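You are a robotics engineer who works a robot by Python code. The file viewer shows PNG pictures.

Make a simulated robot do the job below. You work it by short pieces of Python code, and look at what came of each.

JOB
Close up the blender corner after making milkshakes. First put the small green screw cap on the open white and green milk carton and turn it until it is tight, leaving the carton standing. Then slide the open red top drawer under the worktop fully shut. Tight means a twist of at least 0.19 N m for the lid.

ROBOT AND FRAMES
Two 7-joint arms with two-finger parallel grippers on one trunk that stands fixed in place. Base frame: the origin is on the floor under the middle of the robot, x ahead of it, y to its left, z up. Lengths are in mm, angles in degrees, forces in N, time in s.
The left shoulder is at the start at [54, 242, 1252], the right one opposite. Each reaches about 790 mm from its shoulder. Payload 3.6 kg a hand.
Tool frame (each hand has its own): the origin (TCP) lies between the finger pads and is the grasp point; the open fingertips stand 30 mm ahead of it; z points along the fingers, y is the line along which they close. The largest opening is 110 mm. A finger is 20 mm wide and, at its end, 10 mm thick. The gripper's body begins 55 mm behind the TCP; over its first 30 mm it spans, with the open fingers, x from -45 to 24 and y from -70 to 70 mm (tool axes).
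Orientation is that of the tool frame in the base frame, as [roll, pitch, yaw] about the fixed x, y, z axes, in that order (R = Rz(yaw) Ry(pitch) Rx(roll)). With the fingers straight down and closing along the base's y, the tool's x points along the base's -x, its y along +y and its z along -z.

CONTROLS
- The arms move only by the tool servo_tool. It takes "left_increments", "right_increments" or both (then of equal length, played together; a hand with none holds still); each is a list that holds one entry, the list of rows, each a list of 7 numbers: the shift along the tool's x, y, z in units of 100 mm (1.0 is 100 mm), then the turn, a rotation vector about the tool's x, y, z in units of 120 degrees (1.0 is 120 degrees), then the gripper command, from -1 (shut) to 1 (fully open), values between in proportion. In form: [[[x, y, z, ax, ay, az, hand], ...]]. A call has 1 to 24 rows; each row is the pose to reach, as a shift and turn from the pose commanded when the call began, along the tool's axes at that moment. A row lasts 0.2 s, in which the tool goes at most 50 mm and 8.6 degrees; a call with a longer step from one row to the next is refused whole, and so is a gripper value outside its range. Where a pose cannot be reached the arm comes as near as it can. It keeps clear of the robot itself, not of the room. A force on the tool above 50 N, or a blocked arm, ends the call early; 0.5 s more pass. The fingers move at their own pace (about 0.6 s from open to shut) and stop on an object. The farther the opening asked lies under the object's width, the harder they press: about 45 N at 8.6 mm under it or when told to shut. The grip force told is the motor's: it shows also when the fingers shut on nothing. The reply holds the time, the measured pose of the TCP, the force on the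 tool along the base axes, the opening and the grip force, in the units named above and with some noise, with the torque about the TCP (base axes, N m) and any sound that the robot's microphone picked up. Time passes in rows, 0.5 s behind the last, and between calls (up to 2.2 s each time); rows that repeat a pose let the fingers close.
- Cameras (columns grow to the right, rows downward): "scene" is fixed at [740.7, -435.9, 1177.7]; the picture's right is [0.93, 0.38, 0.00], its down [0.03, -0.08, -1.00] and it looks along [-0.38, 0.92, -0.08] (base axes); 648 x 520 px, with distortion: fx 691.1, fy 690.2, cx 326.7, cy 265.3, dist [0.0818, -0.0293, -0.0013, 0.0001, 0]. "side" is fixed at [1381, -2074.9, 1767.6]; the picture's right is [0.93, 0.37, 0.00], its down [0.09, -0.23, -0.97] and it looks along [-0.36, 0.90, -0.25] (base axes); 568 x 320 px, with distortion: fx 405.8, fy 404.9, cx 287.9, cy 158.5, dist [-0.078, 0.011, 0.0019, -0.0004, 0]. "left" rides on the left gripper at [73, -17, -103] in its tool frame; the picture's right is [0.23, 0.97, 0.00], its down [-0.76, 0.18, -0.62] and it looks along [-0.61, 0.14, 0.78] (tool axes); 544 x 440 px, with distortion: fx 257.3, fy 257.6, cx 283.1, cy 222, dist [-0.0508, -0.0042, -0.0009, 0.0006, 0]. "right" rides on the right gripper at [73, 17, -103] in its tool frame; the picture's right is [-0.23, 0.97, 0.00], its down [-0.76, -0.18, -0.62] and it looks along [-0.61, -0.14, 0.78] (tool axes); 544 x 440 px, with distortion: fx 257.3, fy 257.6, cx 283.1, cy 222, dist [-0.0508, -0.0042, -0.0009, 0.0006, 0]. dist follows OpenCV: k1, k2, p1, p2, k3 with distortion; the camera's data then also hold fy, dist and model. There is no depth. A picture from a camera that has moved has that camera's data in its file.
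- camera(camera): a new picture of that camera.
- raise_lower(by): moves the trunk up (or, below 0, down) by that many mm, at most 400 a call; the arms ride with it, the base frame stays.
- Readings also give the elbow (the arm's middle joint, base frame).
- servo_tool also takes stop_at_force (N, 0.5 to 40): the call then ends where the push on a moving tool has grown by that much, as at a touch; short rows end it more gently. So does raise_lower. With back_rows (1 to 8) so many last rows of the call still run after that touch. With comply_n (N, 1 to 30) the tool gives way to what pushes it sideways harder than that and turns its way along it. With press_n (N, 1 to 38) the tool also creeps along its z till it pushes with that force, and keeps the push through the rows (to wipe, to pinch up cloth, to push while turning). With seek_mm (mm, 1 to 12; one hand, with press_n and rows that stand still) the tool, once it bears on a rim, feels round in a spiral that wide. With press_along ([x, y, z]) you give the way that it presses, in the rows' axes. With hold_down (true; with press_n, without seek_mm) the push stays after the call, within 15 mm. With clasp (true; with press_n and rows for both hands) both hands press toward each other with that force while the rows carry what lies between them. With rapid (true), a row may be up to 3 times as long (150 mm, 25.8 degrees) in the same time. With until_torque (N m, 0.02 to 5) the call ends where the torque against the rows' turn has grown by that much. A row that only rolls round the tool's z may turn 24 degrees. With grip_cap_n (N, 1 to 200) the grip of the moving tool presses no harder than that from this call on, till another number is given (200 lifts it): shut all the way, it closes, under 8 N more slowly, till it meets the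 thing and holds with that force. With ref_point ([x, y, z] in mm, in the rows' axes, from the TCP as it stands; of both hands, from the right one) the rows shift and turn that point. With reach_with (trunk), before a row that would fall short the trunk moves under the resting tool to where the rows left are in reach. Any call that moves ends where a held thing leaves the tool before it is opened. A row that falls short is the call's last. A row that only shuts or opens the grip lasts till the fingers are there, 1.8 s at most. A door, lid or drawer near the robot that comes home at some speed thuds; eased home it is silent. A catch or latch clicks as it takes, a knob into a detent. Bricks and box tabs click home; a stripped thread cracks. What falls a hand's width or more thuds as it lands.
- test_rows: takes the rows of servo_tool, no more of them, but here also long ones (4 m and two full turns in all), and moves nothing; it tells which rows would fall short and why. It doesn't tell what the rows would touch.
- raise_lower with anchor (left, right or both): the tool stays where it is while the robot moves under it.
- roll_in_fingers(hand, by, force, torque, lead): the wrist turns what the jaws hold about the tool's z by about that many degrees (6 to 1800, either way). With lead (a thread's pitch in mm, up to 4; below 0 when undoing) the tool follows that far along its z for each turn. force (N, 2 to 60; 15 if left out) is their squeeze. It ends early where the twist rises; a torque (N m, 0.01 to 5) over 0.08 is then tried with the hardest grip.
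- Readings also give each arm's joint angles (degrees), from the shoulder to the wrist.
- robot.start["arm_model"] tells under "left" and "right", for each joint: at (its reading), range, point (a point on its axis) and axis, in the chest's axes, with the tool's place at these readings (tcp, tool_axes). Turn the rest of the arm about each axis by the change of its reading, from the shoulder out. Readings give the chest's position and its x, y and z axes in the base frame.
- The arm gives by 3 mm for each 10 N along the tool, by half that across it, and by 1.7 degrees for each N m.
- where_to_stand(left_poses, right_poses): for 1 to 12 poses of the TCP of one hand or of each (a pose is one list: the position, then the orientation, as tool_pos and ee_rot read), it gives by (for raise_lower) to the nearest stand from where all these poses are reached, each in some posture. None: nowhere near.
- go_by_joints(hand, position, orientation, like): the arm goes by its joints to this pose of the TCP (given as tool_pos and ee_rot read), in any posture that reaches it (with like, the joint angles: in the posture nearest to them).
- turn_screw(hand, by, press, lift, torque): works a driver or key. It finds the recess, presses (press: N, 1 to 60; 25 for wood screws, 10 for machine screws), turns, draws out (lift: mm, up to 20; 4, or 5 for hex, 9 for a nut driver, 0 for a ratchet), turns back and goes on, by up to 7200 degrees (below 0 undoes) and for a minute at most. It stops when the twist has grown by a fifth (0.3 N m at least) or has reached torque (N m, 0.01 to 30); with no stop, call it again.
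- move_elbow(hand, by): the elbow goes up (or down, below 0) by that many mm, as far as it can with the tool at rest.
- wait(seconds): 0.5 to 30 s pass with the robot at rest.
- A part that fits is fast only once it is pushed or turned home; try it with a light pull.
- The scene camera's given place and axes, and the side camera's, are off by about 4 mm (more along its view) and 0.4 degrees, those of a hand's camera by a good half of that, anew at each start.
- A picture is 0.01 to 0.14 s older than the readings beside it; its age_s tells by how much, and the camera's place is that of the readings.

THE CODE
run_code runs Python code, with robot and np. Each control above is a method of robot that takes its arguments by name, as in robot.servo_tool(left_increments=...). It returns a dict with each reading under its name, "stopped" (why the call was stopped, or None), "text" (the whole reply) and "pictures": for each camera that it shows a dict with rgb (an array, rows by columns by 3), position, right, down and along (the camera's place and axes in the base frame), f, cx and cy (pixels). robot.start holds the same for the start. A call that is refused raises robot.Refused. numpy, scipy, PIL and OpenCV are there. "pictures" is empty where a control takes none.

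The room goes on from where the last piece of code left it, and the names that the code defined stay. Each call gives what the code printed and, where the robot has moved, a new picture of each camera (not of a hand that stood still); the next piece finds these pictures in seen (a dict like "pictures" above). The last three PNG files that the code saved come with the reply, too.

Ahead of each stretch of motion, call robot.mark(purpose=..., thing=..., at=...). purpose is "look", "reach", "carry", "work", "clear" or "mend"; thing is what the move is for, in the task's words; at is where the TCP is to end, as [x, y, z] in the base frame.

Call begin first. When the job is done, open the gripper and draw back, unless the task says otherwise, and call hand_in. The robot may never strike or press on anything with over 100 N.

Request:
begin()

```text
The code runs in /workdir/runs/start0.
t: 0.0
left_tool_pos: [259.0, 374.1, 1241.4]
left_ee_rot: [-180.0, 0.1, 179.9]
left_force: [-0.6, 0.6, 1.2]
left_moment: [-0.02, 0.0, 0.0]
left_gripper_width: 110.0
left_finger_force: 0.1
left_joint angles: [31.3, 133.7, -8.5, 130.8, 163.9, -97.5, 53.3]
left_elbow: [-11.2, 469.5, 1458.3]
right_tool_pos: [410.1, 31.6, 1290.3]
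right_ee_rot: [-180.0, 0.0, -179.9]
right_force: [0.5, 0.5, 1.1]
right_moment: [-0.03, -0.03, 0.01]
right_gripper_width: 110.1
right_finger_force: 0.0
right_joint angles: [131.7, 3.9, -94.9, 77.4, -93.8, 117.9, -146.0]
right_elbow: [307.7, -233.8, 1436.4]
trunk travel left (down, up): [-367.0, 396.0]
chest position: [33.7, 1.0, 1254.1]
chest axes: [[0.9956, 0.0004, -0.0942], [-0.0004, 1.0, -0.0002], [0.0942, 0.0002, 0.9956]]
at 0 s; pictures: scene, right, left, side
```

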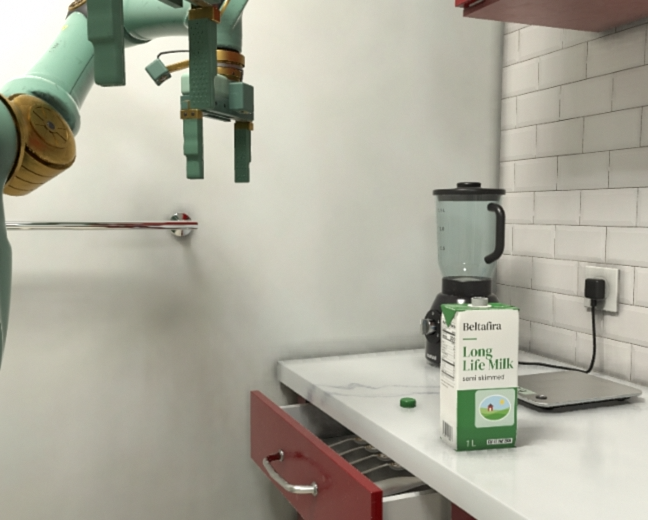

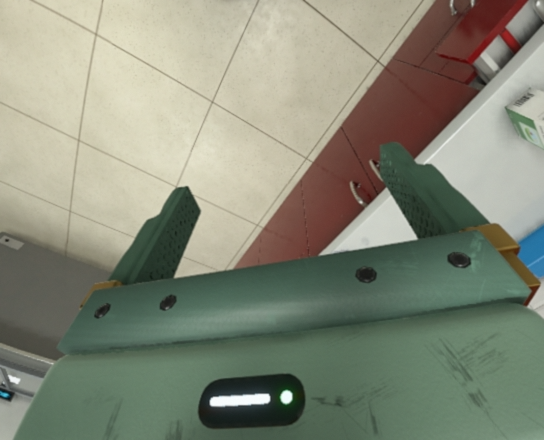

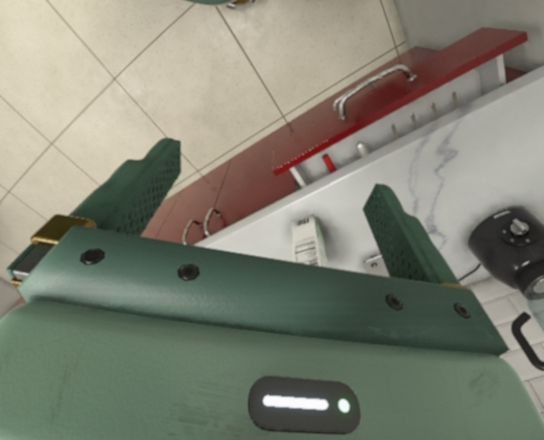

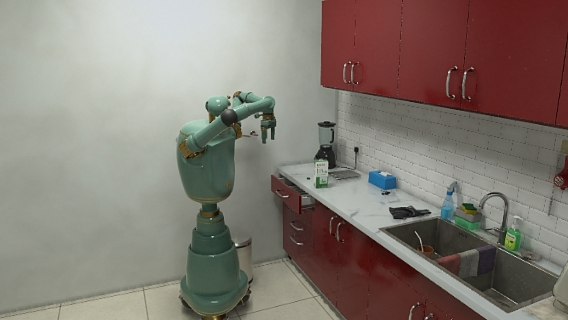

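```python
import cv2, json
from PIL import Image
from scipy.spatial.transform import Rotation as Rot
S=robot.start
print(S.keys())
for k,v in S['pictures'].items():
    print(k,{a:(b if a!='rgb' else b.shape) for a,b in v.items()})
print(S['arm_model'])
def crop(p,box,s,name):
    im=Image.fromarray(p['rgb'] if isinstance(p,dict) else p).crop(box)
    im=im.resize((int(im.width*s),int(im.height*s)),Image.BICUBIC); im.save(name)
crop(S['pictures']['scene'],(380,270,560,470),5,'a.png')
crop(S['pictures']['side'],(250,110,400,240),7,'b.png')
crop(S['pictures']['left'],(200,0,544,330),3,'c.png')
```

```text
dict_keys(['stopped', 'text', 't', 'left_tool_pos', 'left_ee_rot', 'left_force', 'left_moment', 'left_gripper_width', 'left_finger_force', 'left_joint angles', 'left_elbow', 'right_tool_pos', 'right_ee_rot', 'right_force', 'right_moment', 'right_gripper_width', 'right_finger_force', 'right_joint angles', 'right_elbow', 'trunk travel left (down, up)', 'chest position', 'chest axes', 'pictures', 'arm_model'])
scene {'position': array([ 740.7, -435.9, 1177.7]), 'right': array([0.9258, 0.378 , 0.    ]), 'down': array([ 0.0318, -0.0778, -0.9965]), 'along': array([-0.3767,  0.9225, -0.0841]), 'f': 691.1, 'cx': 326.7, 'cy': 265.3, 'fy': 690.2, 'dist': array([ 0.0818, -0.0293, -0.0013,  0.0001,  0.    ]), 'model': 'radial', 'age_s': 0.092, 'rgb': (520, 648, 3)}
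right {'position': array([ 337.4,   50.9, 1394.9]), 'right': array([2.252e-01, 9.743e-01, 7.000e-04]), 'down': array([ 0.7629, -0.1768,  0.6219]), 'along': array([ 0.606 , -0.1395, -0.7831]), 'f': 257.3, 'cx': 283.1, 'cy': 222.0, 'fy': 257.6, 'dist': array([-0.0508, -0.0042, -0.0009,  0.0006,  0.    ]), 'model': 'radial', 'age_s': 0.046, 'rgb': (440, 544, 3)}
left {'position': array([ 186.7,  358.1, 1345.2]), 'right': array([-0.2274,  0.9738, -0.0013]), 'down': array([0.7609, 0.1786, 0.6238]), 'along': array([ 0.6077,  0.1409, -0.7815]), 'f': 257.3, 'cx': 283.1, 'cy': 222.0, 'fy': 257.6, 'dist': array([-0.0508, -0.0042, -0.0009,  0.0006,  0.    ]), 'model': 'radial', 'age_s': 0.053, 'rgb': (440, 544, 3)}
side {'position': array([ 1381. , -2074.9,  1767.6]), 'right': array([0.9287, 0.3709, 0.    ]), 'down': array([ 0.0938, -0.2348, -0.9675]), 'along': array([-0.3589,  0.8985, -0.2528]), 'f': 405.8, 'cx': 287.9, 'cy': 158.5, 'fy': 404.9, 'dist': array([-0.078 ,  0.011 ,  0.0019, -0.0004,  0.    ]), 'model': 'radial', 'age_s': 0.088, 'rgb': (320, 568, 3)}
{'left': {'at': [31.28, 133.69, -8.49, 130.82, 163.86, -97.45, 53.27], 'range': [[-66.0, 170.0], [-23.0, 147.0], [-147.0, 147.0], [2.0, 144.0], [-164.0, 164.0], [-164.0, 164.0], [-172.0, 172.0]], 'point': [[19.5, 173.4, 0.3], [19.5, 241.5, 0.3], [-14.1, 309.1, 55.5], [-66.2, 470.0, 196.8], [27.5, 451.5, 211.8], [206.9, 374.0, 198.9], [212.2, 374.1, 144.1]], 'axis': [[0.0, -1.0, -0.0002], [0.8545, -0.0001, 0.5195], [0.3589, -0.723, -0.5904], [0.2454, 0.6833, -0.6876], [-0.9161, 0.3954, 0.066], [-0.7386, -0.5183, 0.431], [-0.0956, -0.001, 0.9954]], 'slides': [False, False, False, False, False, False, False], 'tcp': [225.1, 374.2, 9.7], 'tool_axes': [[-0.9954, 0.0, -0.0956], [-0.0001, 1.0, 0.001], [0.0956, 0.001, -0.9954]]},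 'right': {'at': [131.73, 3.91, -94.88, 77.41, -93.83, 117.94, -146.0], 'range': [[-66.0, 170.0], [-23.0, 147.0], [-147.0, 147.0], [2.0, 144.0], [-164.0, 164.0], [-164.0, 164.0], [-172.0, 172.0]], 'point': [[19.5, -173.9, 0.2], [19.5, -241.9, 0.2], [89.2, -248.3, 62.4], [254.9, -234.3, 206.9], [300.0, -154.5, 237.7], [352.3, 32.6, 262.6], [357.5, 32.6, 207.8]], 'axis': [[0.0, -1.0, -0.0002], [0.6659, 0.0002, -0.7461], [0.7444, -0.0683, 0.6643], [-0.6591, 0.0848, 0.7473], [0.267, 0.9553, 0.1272], [-0.4358, 0.7177, -0.5431], [0.0938, 0.0004, -0.9956]], 'slides': [False, False, False, False, False, False, False], 'tcp': [370.1, 32.7, 73.4], 'tool_axes': [[-0.9956, -0.0008, -0.0938], [-0.0008, 1.0, 0.0003], [0.0938, 0.0004, -0.9956]]}}
at 0 s; pictures: a.png, b.png, c.png
```

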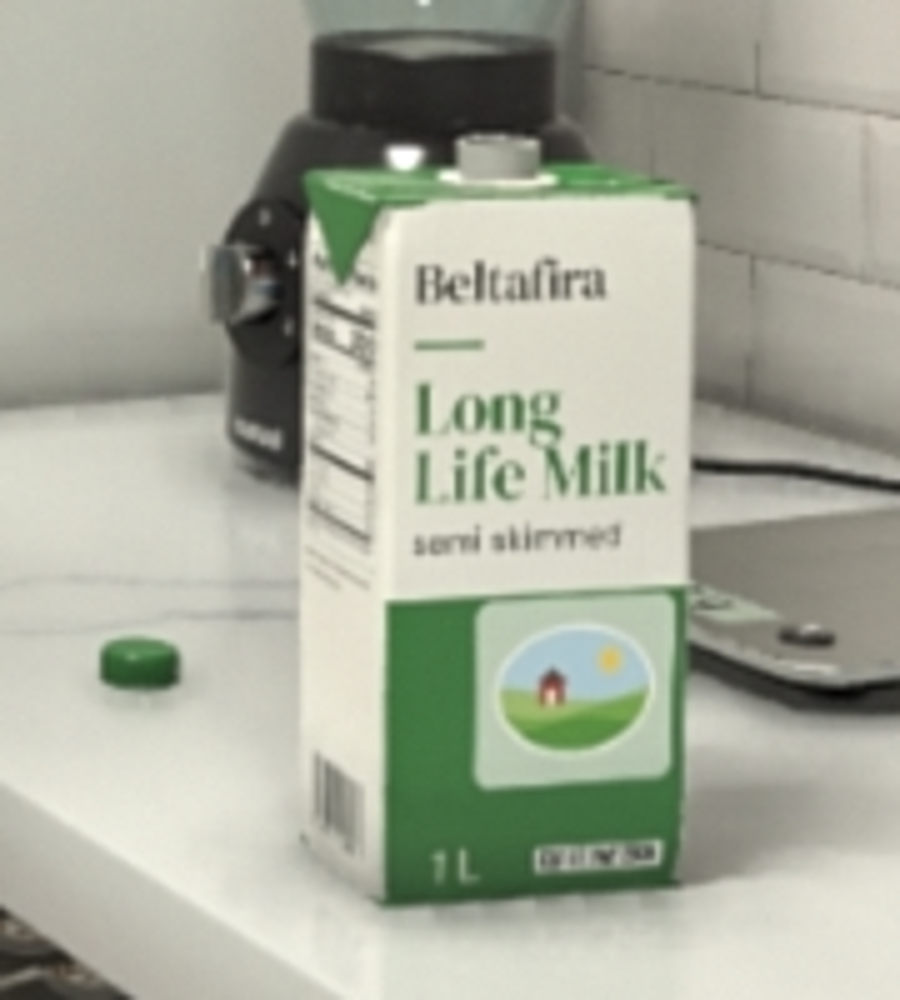

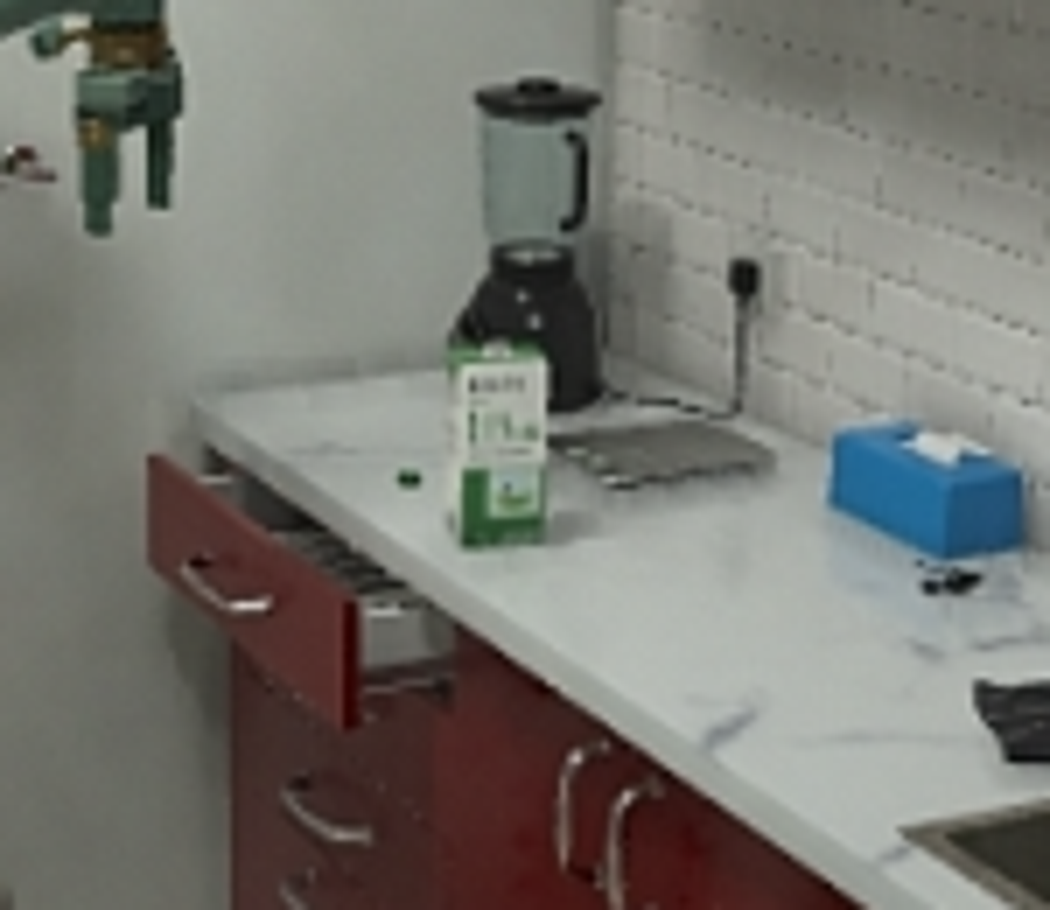

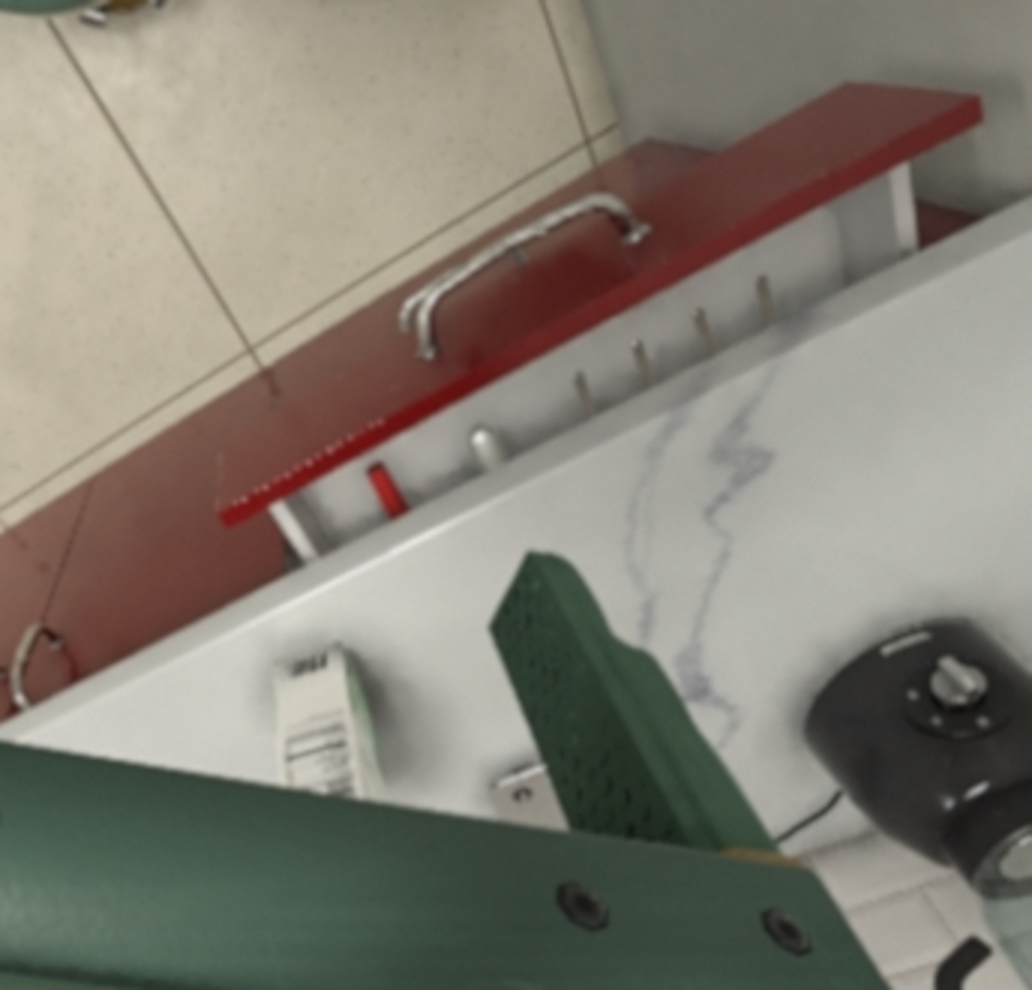

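```python
def Kd(p): return np.array([[p['f'],0,p['cx']],[0,p['fy'],p['cy']],[0,0,1.]]),np.array(p['dist'],float)
def Rc(p): return np.array([p['right'],p['down'],p['along']]).T
def ray(p,uv):
    K,d=Kd(p)
    n=cv2.undistortPointsIter(np.array([[uv]],float),K,d,None,None,(3,100,1e-9))[0,0]
    v=Rc(p)@np.array([n[0],n[1],1.]); return np.array(p['position'],float),v/np.linalg.norm(v)
def proj(p,X):
    K,d=Kd(p); X=np.atleast_2d(np.array(X,float))
    c=(X-p['position'])@Rc(p)
    return cv2.projectPoints(c,np.zeros(3),np.zeros(3),K,d)[0][:,0]
def tri(*obs):
    A=np.zeros((3,3));b=np.zeros(3);rs=[ray(p,uv) for p,uv in obs]
    for o,v in rs:
        M=np.eye(3)-np.outer(v,v);A+=M;b+=M@o
    X=np.linalg.solve(A,b)
    return X.round(1),[round(float(np.linalg.norm(np.cross(X-o,v))),1) for o,v in rs]
def onz(p,uv,z):
    o,v=ray(p,uv); return (o+v*(z-o[2])/v[2]).round(1)
P=S['pictures'];sc,sd,L,Rr=P['scene'],P['side'],P['left'],P['right']
crop(sc,(230,340,480,520),4,'a.png')
crop(Rr,(400,0,544,200),5,'b.png')
print('drawer front top far',tri((sc,(251,391)),(L,(200+978/3,95/3)),(sd,(250+149/7,110+456/7))))
print('drawer front top near',tri((sc,(372,492)),(L,(200+220/3,510/3)),(sd,(250+341/7,110+603/7))))
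print('carton near-left bottom',tri((sc,(380+386/5,270+905/5)),(L,(200+278/3,667/3)),(sd,(250+461/7,110+548/7))))
print('carton far-left bottom',tri((sc,(380+301/5,270+843/5)),(L,(200+341/3,645/3))))
print('cap',tri((sc,(380+140/5,270+663/5)),(sd,(250+409/7,110+479/7))))
```

```text
drawer front top far (array([ 84.9, 781.3, 807.9]), [6.2, 4.1, 10.2])
drawer front top near (array([465.4, 400.5, 807.2]), [2.4, 4.6, 6.9])
carton near-left bottom (array([565.3, 470.9, 854.1]), [6.5, 1.3, 7.5])
carton far-left bottom (array([529. , 511.9, 852.7]), [2.7, 2.7])
cap (array([379.6, 876.2, 789. ]), [0.3, 0.3])
at 0 s; pictures: a.png, b.png
```

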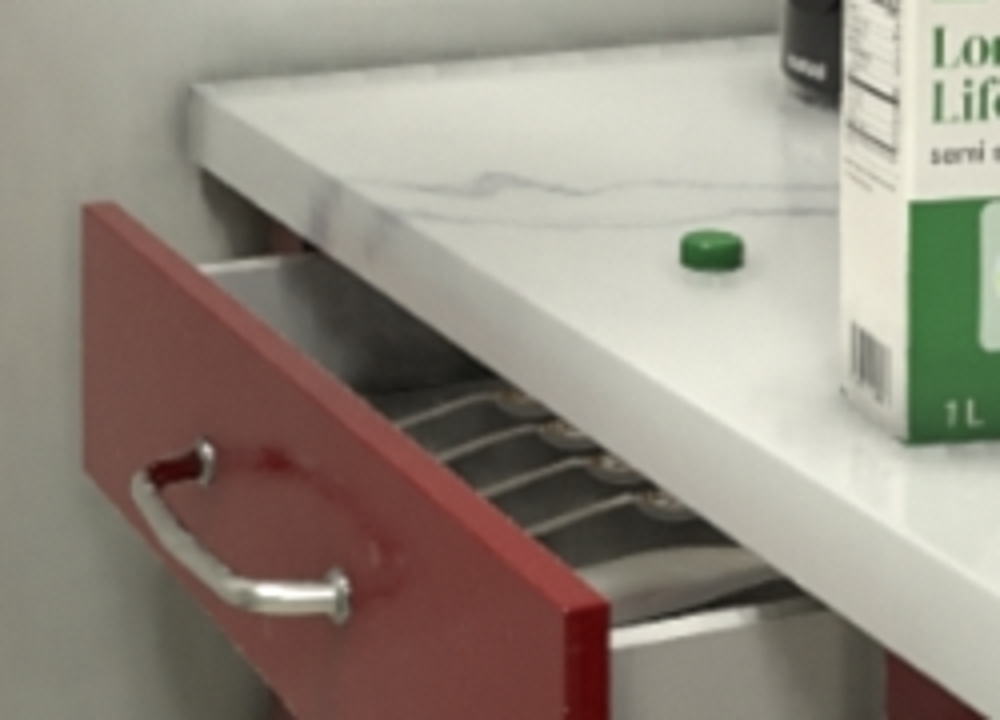

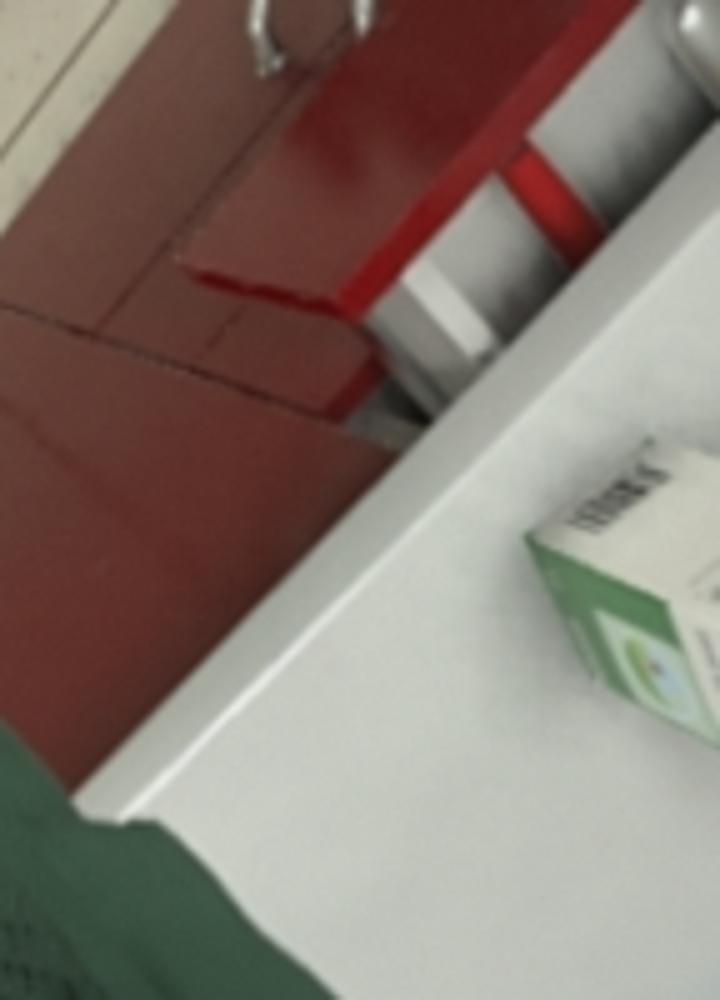

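```python
print('carton near-left bottom',tri((sc,(380+386/5,270+905/5)),(L,(200+278/3,667/3)),(Rr,(400+527/5,537/5))))
print('carton far-left bottom',tri((sc,(380+301/5,270+843/5)),(L,(200+341/3,645/3)),(Rr,(400+655/5,440/5))))
print('drawer near',tri((sc,(230+567/4,340+608/4)),(L,(200+220/3,510/3)),(Rr,(400+337/5,300/5))))
for z in (850,855,860):
    print(z)
    print(' cap',onz(sc,(380+140/5,270+663/5),z+6),onz(sd,(250+409/7,110+479/7),z+6))
    print(' carton bottom',[onz(sc,(380+u/5,270+v/5),z) for u,v in [(301,843),(386,905),(679,887)]])
    print(' edge',onz(sc,(230+192/4,340+85/4),z),onz(sc,(480,340+592/4),z),onz(L,(200+300/3,600/3),z),onz(Rr,(400+130/5,815/5),z),onz(Rr,(400+715/5,205/5),z))
print('handle posts',tri((sc,(230+205/4,340+461/4)),(L,(200+637/3,234/3))),tri((sc,(230+338/4,340+596/4)),(L,(200+427/3,352/3))))
print('blender knob',tri((sc,(380+235/5,270+283/5)),(L,(200+957/3,682/3))))
print('scale corner',onz(L,(200+495/3,780/3),870),onz(sc,(380+810/5,270+690/5),870),onz(sc,(640,391),870))
```

```text
carton near-left bottom (array([562.6, 468.8, 854.5]), [3.8, 1.2, 2.6])
carton far-left bottom (array([530.3, 513. , 854. ]), [4.9, 0.7, 4.4])
drawer near (array([464.8, 399.2, 807.6]), [1.7, 3.8, 5.5])
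850
 cap [441.6 650.7 856. ] [448.6 673.4 856. ]
 carton bottom [array([526.4, 514. , 850. ]), array([558.5, 473.9, 850. ]), array([628.8, 519.7, 850. ])]
 edge [ 96.3 868.  850. ] [607.6 362.7 850. ] [499.7 470.6 850. ] [663.8 316.9 850. ] [449.2 523.5 850. ]
855
 cap [446.2 633.8 861. ] [453.7 658.3 861. ]
 carton bottom [array([529.6, 499.5, 855. ]), array([561.3, 460. , 855. ]), array([630.5, 505.1, 855. ])]
 edge [106.1 848.1 855. ] [609.7 350.5 855. ] [496.6 469.4 855. ] [660.8 314.4 855. ] [448.2 519.2 855. ]
860
 cap [450.9 617.  866. ] [458.8 643.2 866. ]
 carton bottom [array([532.9, 485. , 860. ]), array([564.1, 446.2, 860. ]), array([632.2, 490.5, 860. ])]
 edge [116.  828.2 860. ] [611.7 338.3 860. ] [493.4 468.3 860. ] [657.8 312.  860. ] [447.1 514.8 860. ]
handle posts (array([213.2, 645.7, 737.9]), [1.3, 1.3]) (array([327.3, 529. , 739.8]), [1.1, 1.1])
blender knob (array([402.4, 935.8, 934.7]), [1.0, 1.0])
scale corner [633.4 688.5 870. ] [650.3 656.4 870. ] [789.5 824.9 870. ]
at 0 s; pictures: none, as the robot has not moved
```

```python
def onplane(p,uv,X0,n):
    o,v=ray(p,uv); n=np.array(n,float); return (o+v*((np.array(X0)-o)@n)/(v@n)).round(1)
for uv in [(386,203),(694,195),(304,174),(498,138),(498,180),(457,160),(540,160)]:
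    print(uv,onplane(sc,(380+uv[0]/5,270+uv[1]/5),[578,517,0],[-0.17,1,0]))
for uv in [(100,665),(180,665),(140,637),(140,689)]:
    print(uv,onplane(sc,(380+uv[0]/5,270+uv[1]/5),[444,650,0],[-0.27,1,0]))
def eul(R): return Rot.from_matrix(R).as_euler('xyz',degrees=True)
def Rm(e): return Rot.from_euler('xyz',e,degrees=True).as_matrix()
def frame(z,y):
    z=np.array(z,float);z/=np.linalg.norm(z);y=np.array(y,float);y-=z*(y@z);y/=np.linalg.norm(y);return np.array([np.cross(y,z),y,z]).T
def down(yaw): return Rm([180,0,180+yaw])
for yaw in (0,30,45,90,-45):
    r=robot.where_to_stand(left_poses=[[444,650,882,*eul(down(yaw))],[580,518,1090,*eul(down(yaw))]])
    print(yaw,r['text'])
for ang in (36,55,70):
  for z in (900,960,1020):
    a=np.radians(ang)
    R=frame([np.cos(a),np.sin(a),0],[np.sin(a),-np.cos(a),0])
    r=robot.where_to_stand(right_poses=[[545,494,z,*eul(R)]])
    print(ang,z,r['text'])
```

```text
(386, 203) [ 548.6  512.  1034.5]
(694, 195) [ 628.8  525.6 1039.5]
(304, 174) [ 526.5  508.2 1041.9]
(498, 138) [ 577.9  517.  1053.5]
(498, 180) [ 578.1  517.  1041.9]
(457, 160) [ 567.2  515.2 1047.1]
(540, 160) [ 589.   518.9 1047.8]
(100, 665) [429.3 646.  855.2]
(180, 665) [454.5 652.8 856.2]
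(140, 637) [441.9 649.4 865.1]
(140, 689) [442.  649.5 847.7]
0 by: None
30 by: None
45 by: None
90 by: None
-45 by: None
solution.py:74: UserWarning: Gimbal lock detected. Setting third angle to zero since it is not possible to uniquely determine all angles.
36 900 by: None
36 960 by: None
36 1020 by: None
55 900 by: None
55 960 by: None
55 1020 by: None
70 900 by: None
70 960 by: None
70 1020 by: None
at 0 s; pictures: scene, side
```

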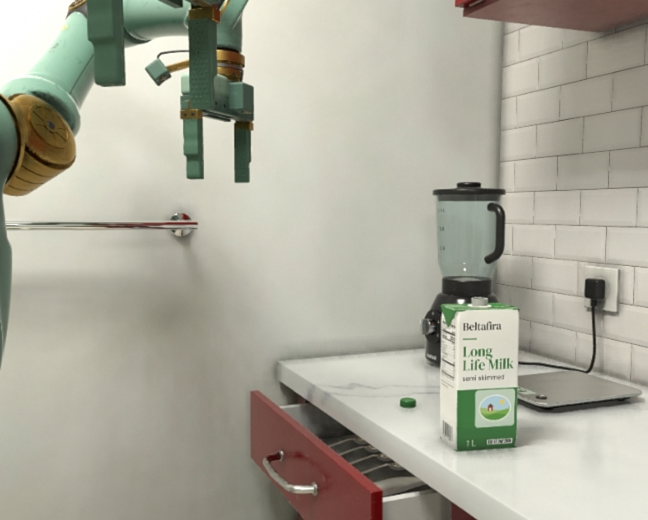

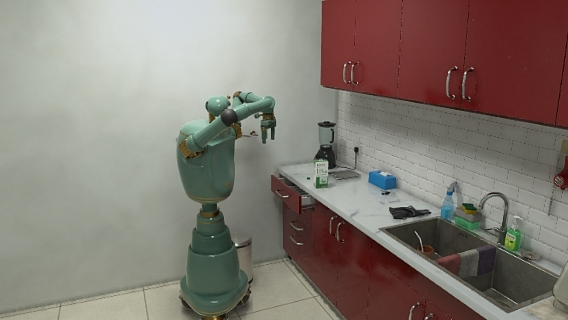

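```python
import warnings; warnings.filterwarnings('ignore')
import time
t0=time.time()
for pos in ([444,650,882],[444,650,950],[580,518,1090],[580,518,1070],[560,505,1070],[540,490,1070]):
  out=[]
  for yaw in (0,45,90,-45):
    r=robot.where_to_stand(left_poses=[[*pos,*eul(down(yaw))]])
    out.append((yaw,r['text']))
  print(pos,out)
print(r.keys(),time.time()-t0)
```

```text
[444, 650, 882] [(0, 'by: -300.0'), (45, 'by: -300.0'), (90, 'by: -300.0'), (-45, 'by: -300.0')]
[444, 650, 950] [(0, 'by: -200.0'), (45, 'by: -200.0'), (90, 'by: -200.0'), (-45, 'by: -200.0')]
[580, 518, 1090] [(0, 'by: None'), (45, 'by: None'), (90, 'by: None'), (-45, 'by: None')]
[580, 518, 1070] [(0, 'by: None'), (45, 'by: None'), (90, 'by: None'), (-45, 'by: None')]
[560, 505, 1070] [(0, 'by: -100.0'), (45, 'by: -100.0'), (90, 'by: -100.0'), (-45, 'by: -100.0')]
[540, 490, 1070] [(0, 'by: -100.0'), (45, 'by: -100.0'), (90, 'by: -100.0'), (-45, 'by: -100.0')]
dict_keys(['stopped', 'text', 'by', 'pictures']) 3.042073965072632
at 0 s; pictures: scene, side
```

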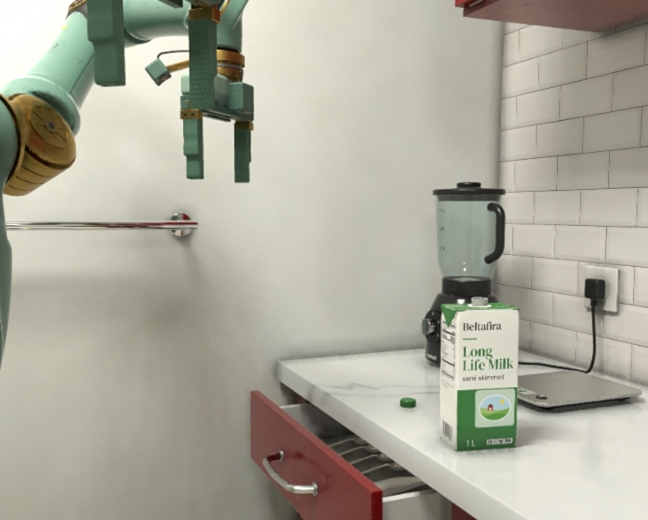

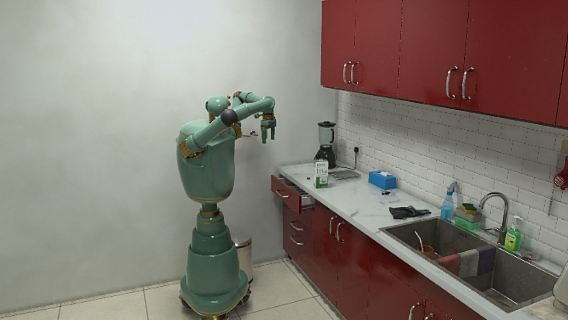

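```python
AM=S['arm_model']
def fk(q,hand='left',allpts=False):
    m=AM[hand];R=np.eye(3);t=np.zeros(3);pts=[]
    for i in range(7):
        ax=np.array(m['axis'][i]);ax=ax/np.linalg.norm(ax);p=np.array(m['point'][i])
        pts.append(R@p+t)
        Ri=Rot.from_rotvec(ax*np.radians(q[i]-m['at'][i])).as_matrix()
        t=t+R@(p-Ri@p);R=R@Ri
    out=(R@np.array(m['tcp'])+t,R@np.array(m['tool_axes']))
    return out+(np.array(pts),) if allpts else out
C0=np.array(S['chest position']);CA=np.array(S['chest axes']).T
p,R,pts=fk(S['left_joint angles'],allpts=True)
print(C0+CA@p,(CA@R).round(3),(C0+pts@CA.T).round(1))
for e in (2,5,10,15,20,30,40):
    q=list(AM['left']['at']);q[3]=e
    p,R,pts=fk(q,allpts=True);print(e,np.linalg.norm(pts[5]-pts[1]).round(1),np.linalg.norm(p-pts[5]).round(1))
Rh=frame([1,0,0.001],[0,1,0])
for z in (700,800,900,1000,1100,1250,1400,1600):
    lo,hi=500,1200;b=None
    for i in range(7):
        mid=(lo+hi)/2
        r=robot.where_to_stand(left_poses=[[mid,242,z,*eul(Rh)]])
        if r['by'] is None: hi=mid
        else: lo=mid;b=r['by']
    print(z,lo,b)
```

```text
[ 258.48757819  375.37977552 1242.60852087] [[-0.982 -0.001 -0.189]
 [-0.001  1.     0.001]
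 [ 0.189  0.001 -0.982]] [[  53.1  174.4 1252.5]
 [  53.   242.5 1252.5]
 [  24.7  310.1 1310.6]
 [ -13.9  471.  1456.2]
 [  80.8  452.6 1462.3]
 [ 258.2  375.2 1432.7]
 [ 258.3  375.3 1377.6]]
2 600.9 190.1
5 601.9 190.1
10 602.8 190.1
15 602.5 190.1
20 601.0 190.1
30 594.7 190.1
40 583.8 190.1
700 877.34375 -300.0
800 910.15625 -300.0
900 926.5625 -300.0
1000 926.5625 -300.0
1100 910.15625 -300.0
1250 844.53125 -200.0
1400 795.3125 0.0
1600 778.90625 300.0
at 0 s; pictures: scene, side
```

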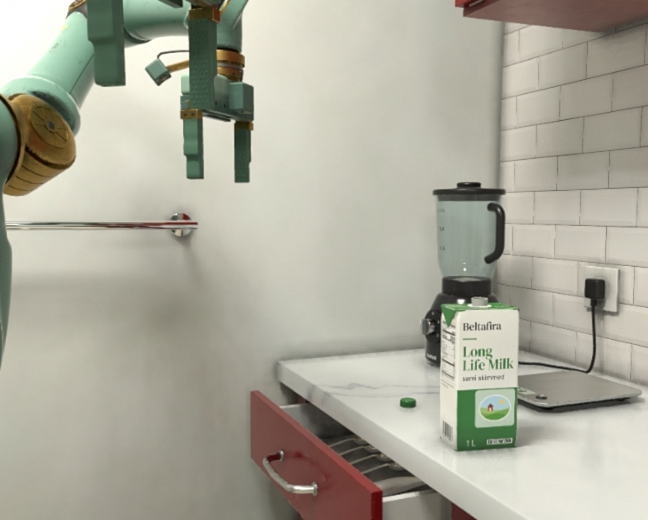

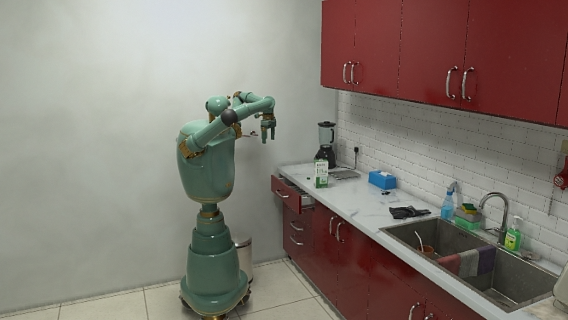

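```python
cmd={h:[np.array(S[h+'_tool_pos'],float),Rm(S[h+'_ee_rot'])] for h in ('left','right')}
def row(p0,R0,p,R,g):
    return [*(R0.T@(np.array(p,float)-p0)/100),*(Rot.from_matrix(R0.T@R).as_rotvec(degrees=True)/120),float(g)]
def test(poses,h='left'):
    p0,R0=cmd[h]
    r=robot.test_rows(**{h+'_increments':[[row(p0,R0,p,R,1) for p,R in poses]]})
    return r['text']
for pos in ([580,518,1090],[580,518,1070],[570,512,1070],[560,505,1070],[590,525,1070],[444,650,882],[444,650,950]):
    print(pos,test([(pos,down(0))]))
```

```text
[580, 518, 1090] left hand would fall short: row 1 (row 1: joint 1, 5 at its end (1 is at the shoulder); short by 4.0 mm and 0.0 degrees; another posture of the arm reaches the last pose; with reach_with the robot looks for a place from which the rows are in reach)
[580, 518, 1070] left hand would fall short: row 1 (row 1: joint 1, 5 at its end (1 is at the shoulder); short by 7.0 mm and 0.0 degrees; another posture of the arm reaches the last pose; with reach_with the robot looks for a place from which the rows are in reach)
[570, 512, 1070] every row is in reach
[560, 505, 1070] every row is in reach
[590, 525, 1070] left hand would fall short: row 1 (row 1: joint 1, 5 at its end (1 is at the shoulder); short by 20.0 mm and 0.0 degrees; the last pose is in reach with the trunk moved by -50.0 mm; with reach_with the robot looks for a place from which the rows are in reach)
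[444, 650, 882] every row is in reach
[444, 650, 950] every row is in reach
at 0 s; pictures: scene, side
```

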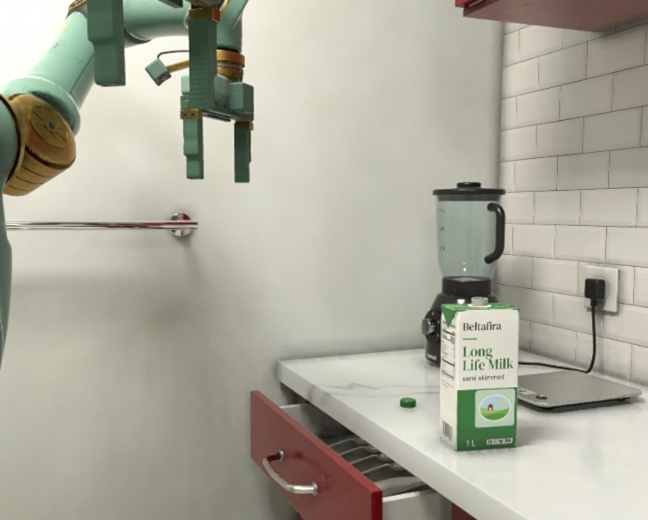

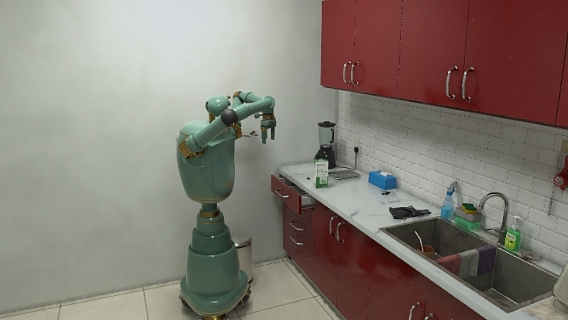

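```python
from scipy.optimize import least_squares
def fk(q,hand='left',allpts=False):
    m=AM[hand];R=np.eye(3);t=np.zeros(3);pts=[]
    for i in range(7):
        ax=np.array(m['axis'][i]);ax=ax/np.linalg.norm(ax);p=np.array(m['point'][i])
        pts.append(R@p+t)
        Ri=Rot.from_rotvec(ax*np.radians(q[i]-m['at'][i])).as_matrix()
        t=t+R@(p-Ri@p);R=R@Ri
    out=(R@np.array(m['tcp'])+t,R@np.array(m['tool_axes']).T)
    return out+(np.array(pts),) if allpts else out
def chest(by):
    th=np.interp(by,[-300,-200,-100,0],[24.6,16.3,10,5.4])
    return np.array([358*np.sin(np.radians(th)),1,1254+by]),Rm([0,th,0])
rng=np.array(AM['left']['range'])
def ik(p,R,C,q0,ez=None,w=0.02):
    def f(q):
        a,B,pts=fk(q,allpts=True)
        r=[*(C[0]+C[1]@a-p),*(3*Rot.from_matrix(R.T@C[1]@B).as_rotvec(degrees=True)),*(w*(q-q0))]
        if ez is not None: r.append(0.1*((C[0]+C[1]@pts[3])[2]-ez))
        return r
    q0=np.clip(np.array(q0,float),rng[:,0]+.01,rng[:,1]-.01)
    s=least_squares(f,q0,bounds=(rng[:,0],rng[:,1]))
    return s.x.round(1),np.linalg.norm(s.fun[:6]).round(2),(C[0]+C[1]@fk(s.x,allpts=True)[2][3]).round(0)
q0=S['left_joint angles']
for by in (-100,-150):
    C=chest(by);print('by',by)
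    for nm,p,ezs in (('cap',[444,650,882],(1050,1100,1150,1200,1250)),('neck',[580,518,1080],(1150,1200,1250,1300))):
        for ez in ezs:
            print(nm,ez,ik(np.array(p),down(0),C,[90,130,0,50,100,-90,50],ez),'|',ik(np.array(p),down(0),C,[-60,130,0,50,100,-90,50],ez))
```

```text
by -100
cap 1050 (array([  45.1,   64.4,  -15.5,   59. ,  101.4, -119.8,   19.2]), np.float64(0.01), array([ 186.,  520., 1051.])) | (array([-66. , 106.4,  51.1,  59.2, 131.2, -83.5,   5.3]), np.float64(0.4), array([ 192.,  535., 1160.]))
cap 1100 (array([  62.9,   73.8,  -53.4,   59. ,  113.6, -103.3,   14.7]), np.float64(0.02), array([ 179.,  535., 1099.])) | (array([-66. , 106.5,  51. ,  59.1, 131.3, -83.6,   5.3]), np.float64(0.21), array([ 193.,  535., 1160.]))
cap 1150 (array([ 101. ,   75.4, -109. ,   59. ,  125.9,  -89. ,    8.4]), np.float64(0.04), array([ 187.,  537., 1143.])) | (array([-66. , 106.6,  50.9,  59. , 131.5, -83.6,   5.3]), np.float64(0.04), array([ 193.,  535., 1160.]))
cap 1200 (array([ 123.9,   70. , -147. ,   59. ,  138.4,  -77.8,    1.2]), np.float64(0.1), array([ 203.,  530., 1178.])) | (array([-49.7, 115.6,  15.7,  59. , 149. , -71. ,  -5.2]), np.float64(0.03), array([ 218.,  521., 1198.]))
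cap 1250 (array([ 123.9,   70. , -147. ,   59.1,  138.4,  -77.9,    1.3]), np.float64(0.3), array([ 202.,  530., 1178.])) | (array([-47.3, 123. ,  -0.3,  59.4, 164. , -64.1, -14.3]), np.float64(0.62), array([ 240.,  504., 1218.]))
neck 1150 (array([  95. ,   41.3,  -35. ,   41.5,  118.3, -163.5,   60.2]), np.float64(0.08), array([ 328.,  436., 1153.])) | (array([ -66. ,  131.7,   88.5,   41.7,  135.9, -129.1,   39.6]), np.float64(0.27), array([ 304.,  456., 1206.]))
neck 1200 (array([ 110.5,   48. ,  -82.4,   41.4,  132.4, -133.5,   42.3]), np.float64(0.02), array([ 307.,  455., 1197.])) | (array([ -66. ,  131.9,   88.5,   41.4,  135.9, -129.1,   39.6]), np.float64(0.04), array([ 305.,  455., 1206.]))
neck 1250 (array([ 127. ,   45. , -127.5,   41.5,  152.8, -113.6,   28.3]), np.float64(0.08), array([ 301.,  447., 1243.])) | (array([ -50.8,  136.4,   45.2,   41.4,  157. , -110.8,   25.8]), np.float64(0.02), array([ 301.,  442., 1250.]))
neck 1300 (array([ 132.6,   41.1, -146.6,   42.2,  164. , -106. ,   21.5]), np.float64(0.79), array([ 301.,  435., 1263.])) | (array([ -47.4,  138.9,   33.3,   42.3,  164. , -105.9,   21.5]), np.float64(0.88), array([ 301.,  435., 1263.]))
by -150
cap 1050 (array([  53.7,   76.6,  -30.5,   66.6,  116. , -117.8,   23.4]), np.float64(0.01), array([ 176.,  542., 1050.])) | (array([-66. ,  98.7,  70.9,  66.7, 125.5, -99.8,  15.5]), np.float64(0.15), array([ 175.,  547., 1105.]))
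cap 1100 (array([  97.1,   81.7,  -88.2,   66.6,  123.3, -103.6,   17.3]), np.float64(0.02), array([ 174.,  547., 1093.])) | (array([-65.7,  98.7,  70.6,  66.6, 125.6, -99.8,  15.4]), np.float64(0.01), array([ 176.,  547., 1105.]))
cap 1150 (array([ 141.8,   77.1, -147. ,   66.6,  132.2,  -90.7,   10.3]), np.float64(0.12), array([ 182.,  543., 1134.])) | (array([-31.6, 106.2,  20.7,  66.6, 136.4, -85.9,   7.1]), np.float64(0.01), array([ 188.,  539., 1150.]))
cap 1200 (array([ 141.6,   76.9, -147. ,   66.4,  132.4,  -90.8,   10.3]), np.float64(0.53), array([ 183.,  543., 1134.])) | (array([-27. , 119.7,  -5.7,  66.6, 156. , -70.6,  -7.3]), np.float64(0.03), array([ 221.,  515., 1197.]))
cap 1250 (array([ 141.5,   76.7, -147. ,   66.2,  132.6,  -90.8,   10.2]), np.float64(0.92), array([ 184.,  543., 1135.])) | (array([-28. , 124.3, -12.2,  67. , 164. , -66.5, -12.9]), np.float64(0.71), array([ 234.,  504., 1210.]))
neck 1150 (array([ 112.8,   48. ,  -65.1,   43.8,  139.2, -158.2,   61.5]), np.float64(0.05), array([ 324.,  457., 1150.])) | (array([ -64.8,  131.3,  108.5,   43.8,  139.3, -153. ,   57.5]), np.float64(0.08), array([ 320.,  458., 1156.]))
neck 1200 (array([ 130.3,   48.6, -109. ,   43.8,  148.6, -131. ,   41.2]), np.float64(0.03), array([ 307.,  458., 1195.])) | (array([ -47.3,  132.1,   64.6,   43.8,  151. , -127.9,   38.7]), np.float64(0.02), array([ 305.,  456., 1202.]))
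neck 1250 (array([ 141.8,   42.9, -142.9,   44.1,  164. , -115.5,   27.9]), np.float64(0.31), array([ 303.,  442., 1232.])) | (array([ -38.2,  137.1,   37. ,   44.1,  164. , -115.4,   27.8]), np.float64(0.4), array([ 303.,  442., 1232.]))
neck 1300 (array([ 142.5,   42.9, -144.1,   45. ,  164. , -114.4,   27.5]), np.float64(1.31), array([ 301.,  442., 1234.])) | (array([ -37.4,  137.1,   35.8,   45. ,  164. , -114.3,   27.5]), np.float64(1.4), array([ 301.,  442., 1234.]))
at 0 s; pictures: none, as the robot has not moved
```

```python
robot.mark(purpose="reach",thing="small green screw cap",at=[444,650,883])
r=robot.raise_lower(by=-130)
print(r['text'])
last=r
def sync(r):
    global last
    last=r
    for h in ('left','right'):
        if h+'_tool_pos' in r: cmd[h]=[np.array(r[h+'_tool_pos'],float),Rm(r[h+'_ee_rot'])]
sync(r)
print(test([([430,625,990],down(110)),([444,650,883],down(110)),([460,635,1110],down(110)),([582,520,1110],down(110)),([582,520,1072],down(110)),([582,520,1072],down(10)),([582,520,1072],down(-90)),([582,520,1072],down(-185))]))
for pos in ([590,525,1090],[600,530,1090],[610,535,1090]):
    print(pos,test([([444,650,883],down(110)),([460,635,1110],down(110)),(pos,down(110))]))
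```

```text
t: 2.1
left_tool_pos: [291.5, 374.6, 1091.5]
left_ee_rot: [179.8, -5.0, 179.9]
left_force: [0.8, -0.3, -0.4]
left_moment: [-0.02, 0.01, -0.03]
left_gripper_width: 110.0
left_finger_force: 0.1
left_joint angles: [35.2, 130.9, -8.7, 132.1, 163.7, -100.7, 57.0]
left_elbow: [40.0, 479.2, 1316.7]
right_tool_pos: [409.0, 32.6, 1161.5]
right_ee_rot: [-180.0, 0.1, -179.9]
right_force: [-0.1, 0.0, -0.3]
right_moment: [0.03, -0.03, -0.02]
right_gripper_width: 110.1
right_finger_force: 0.1
right_joint angles: [140.7, 6.0, -92.6, 86.3, -90.1, 115.2, -137.6]
right_elbow: [341.6, -246.1, 1315.9]
trunk travel left (down, up): [-237.0, 526.0]
chest position: [74.6, -0.7, 1125.3]
chest axes: [[0.978, 0.0, -0.2087], [0.0, 1.0, -0.0001], [0.2087, 0.0001, 0.978]]
the left hand was carried 32.0 mm aside
left hand would fall short: row 8 (row 8: joint 5, 7 at its end (1 is at the shoulder); short by 2.0 mm and 26.0 degrees; another posture of the arm reaches the last pose; with reach_with the robot looks for a place from which the rows are in reach)
[590, 525, 1090] every row is in reach
[600, 530, 1090] every row is in reach
[610, 535, 1090] left hand would fall short: row 3 (row 3: joint 2 at its end (1 is at the shoulder); short by 26.0 mm and 0.0 degrees; no clear posture reaches the last pose from here; it does with the tool turned by [10.0, -28.0, 0.0] degrees about the base axes; with reach_with the robot looks for a place from which the rows are in reach)
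at 2 s; pictures: scene, right, left, side
```

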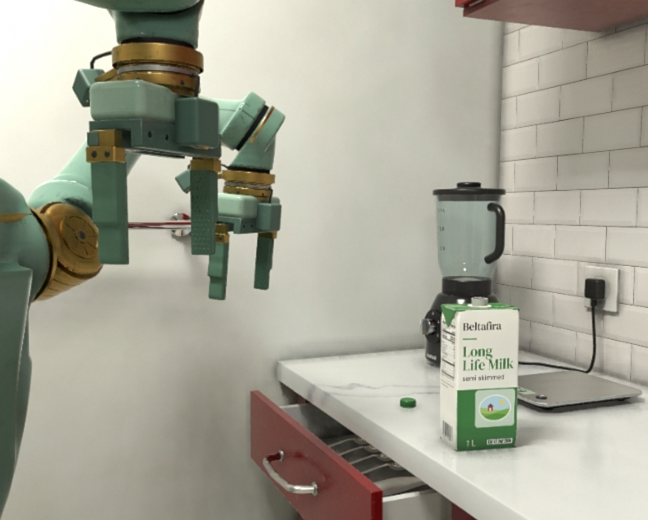

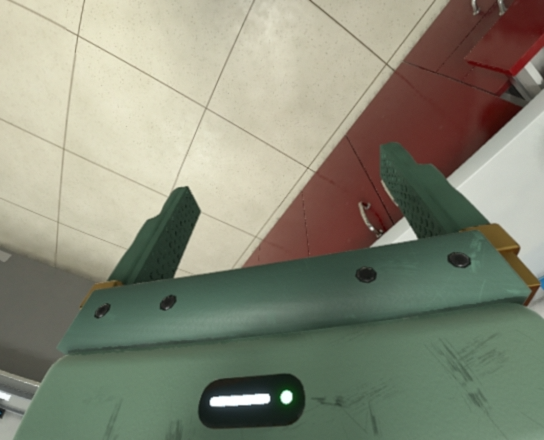

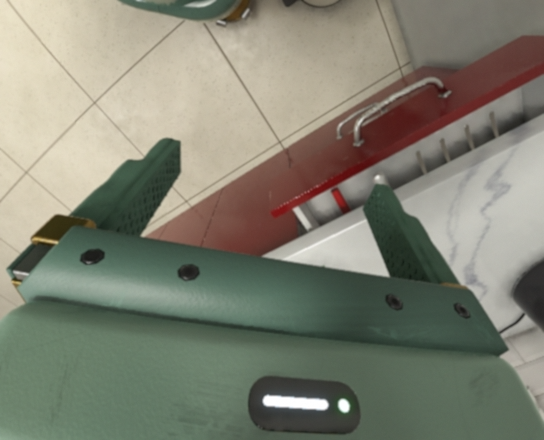

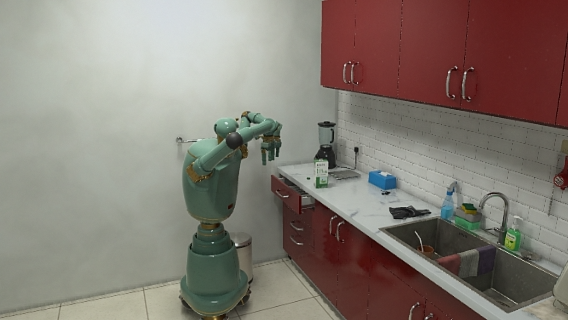

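```python
from scipy.special import comb
def G(w): return 2*w/110-1
def bez(pts,n=400):
    pts=np.array(pts,float);k=len(pts)-1;t=np.linspace(0,1,n)[:,None]
    return sum(comb(k,i)*t**i*(1-t)**(k-i)*pts[i] for i in range(k+1))
def prof(n,ramp=0.3):
    t=(np.arange(n)+.5)/n;v=np.minimum(1,np.minimum(t,1-t)/ramp);v=np.sin(v*np.pi/2);return np.cumsum(v)/v.sum()
def path(pts,R1,g0,g1,n,h='left',hold=0):
    p0,R0=cmd[h];c=bez([p0]+list(pts));d=np.r_[0,np.cumsum(np.linalg.norm(np.diff(c,axis=0),axis=1))]+np.linspace(0,1e-6,len(c))
    rv=Rot.from_matrix(R0.T@R1).as_rotvec();rows=[]
    for s in prof(n):
        p=np.array([np.interp(s*d[-1],d,c[:,i]) for i in range(3)])
        rows.append([float(x) for x in row(p0,R0,p,R0@Rot.from_rotvec(rv*s).as_matrix(),np.clip(g0+(g1-g0)*s,-1,1))])
    return rows+[rows[-1]]*hold
def run(rows,h='left',quiet=False,**k):
    r=robot.servo_tool(**{h+'_increments':[rows]},**k);sync(r)
    if not quiet: print('\n'.join(l for l in r['text'].split('\n') if not l.startswith('right_')))
    return r
views=[dict(seen)]
rows=path([[350,560,1070],[438,642,965]],down(110),1,G(56),19)
t=robot.test_rows(left_increments=[rows])['text'];print(t)
if 'every row' in t: r=run(rows)
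```

```text
every row is in reach
t: 6.7
left_tool_pos: [436.6, 642.4, 963.1]
left_ee_rot: [179.8, 0.0, -70.0]
left_force: [0.1, -0.2, -0.1]
left_moment: [-0.01, 0.01, 0.01]
left_gripper_width: 56.0
left_finger_force: 0.0
left_joint angles: [-15.4, 115.7, -0.9, 68.8, 148.9, -86.1, 114.6]
left_elbow: [183.1, 525.2, 1225.4]
left joints allow a turn about the tool's z of: [300.0, -70.0]
trunk travel left (down, up): [-237.0, 526.0]
chest position: [76.7, 0.7, 1123.7]
chest axes: [[0.9775, -0.0001, -0.2108], [0.0, 1.0, -0.0003], [0.2108, 0.0003, 0.9775]]
at 7 s; pictures: scene, left, side
```

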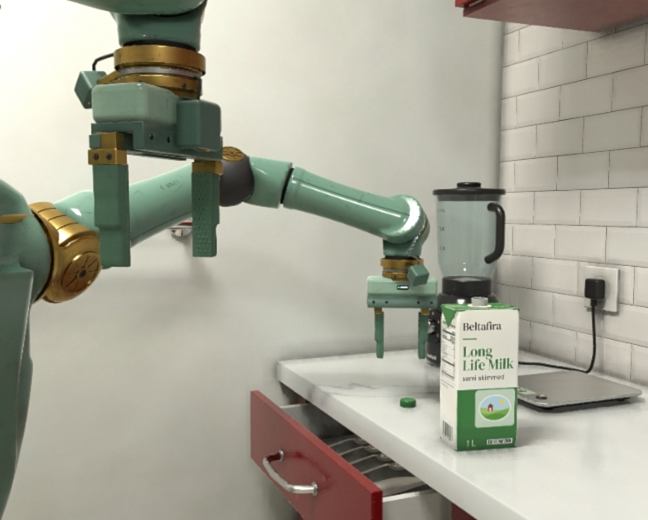

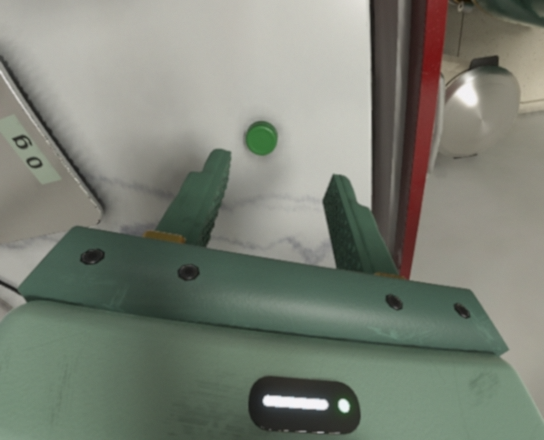

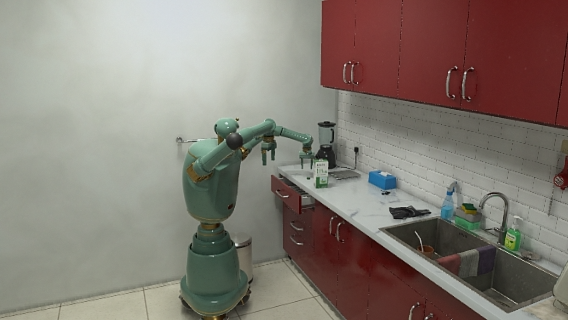

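```python
def snap(cam,n=6):
    ps=[robot.camera(camera=cam)['pictures'][cam] for i in range(n)]
    p=dict(ps[-1]);p['rgb']=np.clip(np.mean([q['rgb'].astype(float) for q in ps],0).round(),0,255).astype(np.uint8)
    for k in ('position','right','down','along'): p[k]=np.mean([q[k] for q in ps],0)
    return p
def show(p,box,s,name,polys=(),gamma=1.0):
    im=cv2.resize(p['rgb'][box[1]:box[3],box[0]:box[2]],None,fx=s,fy=s,interpolation=cv2.INTER_CUBIC)
    if gamma!=1: im=(255*(im/255.)**gamma).astype(np.uint8)
    im=np.ascontiguousarray(im)
    for X,col in polys:
        uv=(proj(p,X)-np.array(box[:2])+.5)*s-.5
        cv2.polylines(im,[(uv*16).round().astype(np.int32)],True,col,1,cv2.LINE_AA,4)
    Image.fromarray(im).save(name)
def circ(c,r,R=np.eye(3),n=48):
    a=np.linspace(0,2*np.pi,n,endpoint=False);return np.array(c)+np.c_[r*np.cos(a),r*np.sin(a),0*a]@R.T
def tips(w,pose=None):
    p,R=pose or cmd['left']
    return [(p+np.array([[-10,s*w/2,30],[10,s*w/2,30],[10,s*(w/2+10),30],[-10,s*(w/2+10),30]])@R.T,(255,0,0)) for s in (1,-1)]
L1=snap('left');sc1=snap('scene');pose1=list(cmd['left'])
print(robot.camera(camera='left')['text'])
print(tri((L1,(261.5,138)),(sc1,(407.6,402.2))))
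c=onz(L1,(261.5,138),857);print(c)
show(L1,(190,100,370,240),6,'a.png',tips(56)+[(circ([c[0],c[1],864],13),(255,255,0)),(circ([c[0],c[1],850],13),(0,0,255))])
show(sc1,(360,300,450,420),9,'b.png',tips(56)+[(circ([c[0],c[1],864],13),(255,255,0)),(circ([c[0],c[1],850],13),(0,0,255))])
```

```text
taken
(array([445. , 655.7, 855.3]), [5.3, 5.3])
[450.4 656.4 857. ]
at 7 s; pictures: a.png, b.png
```

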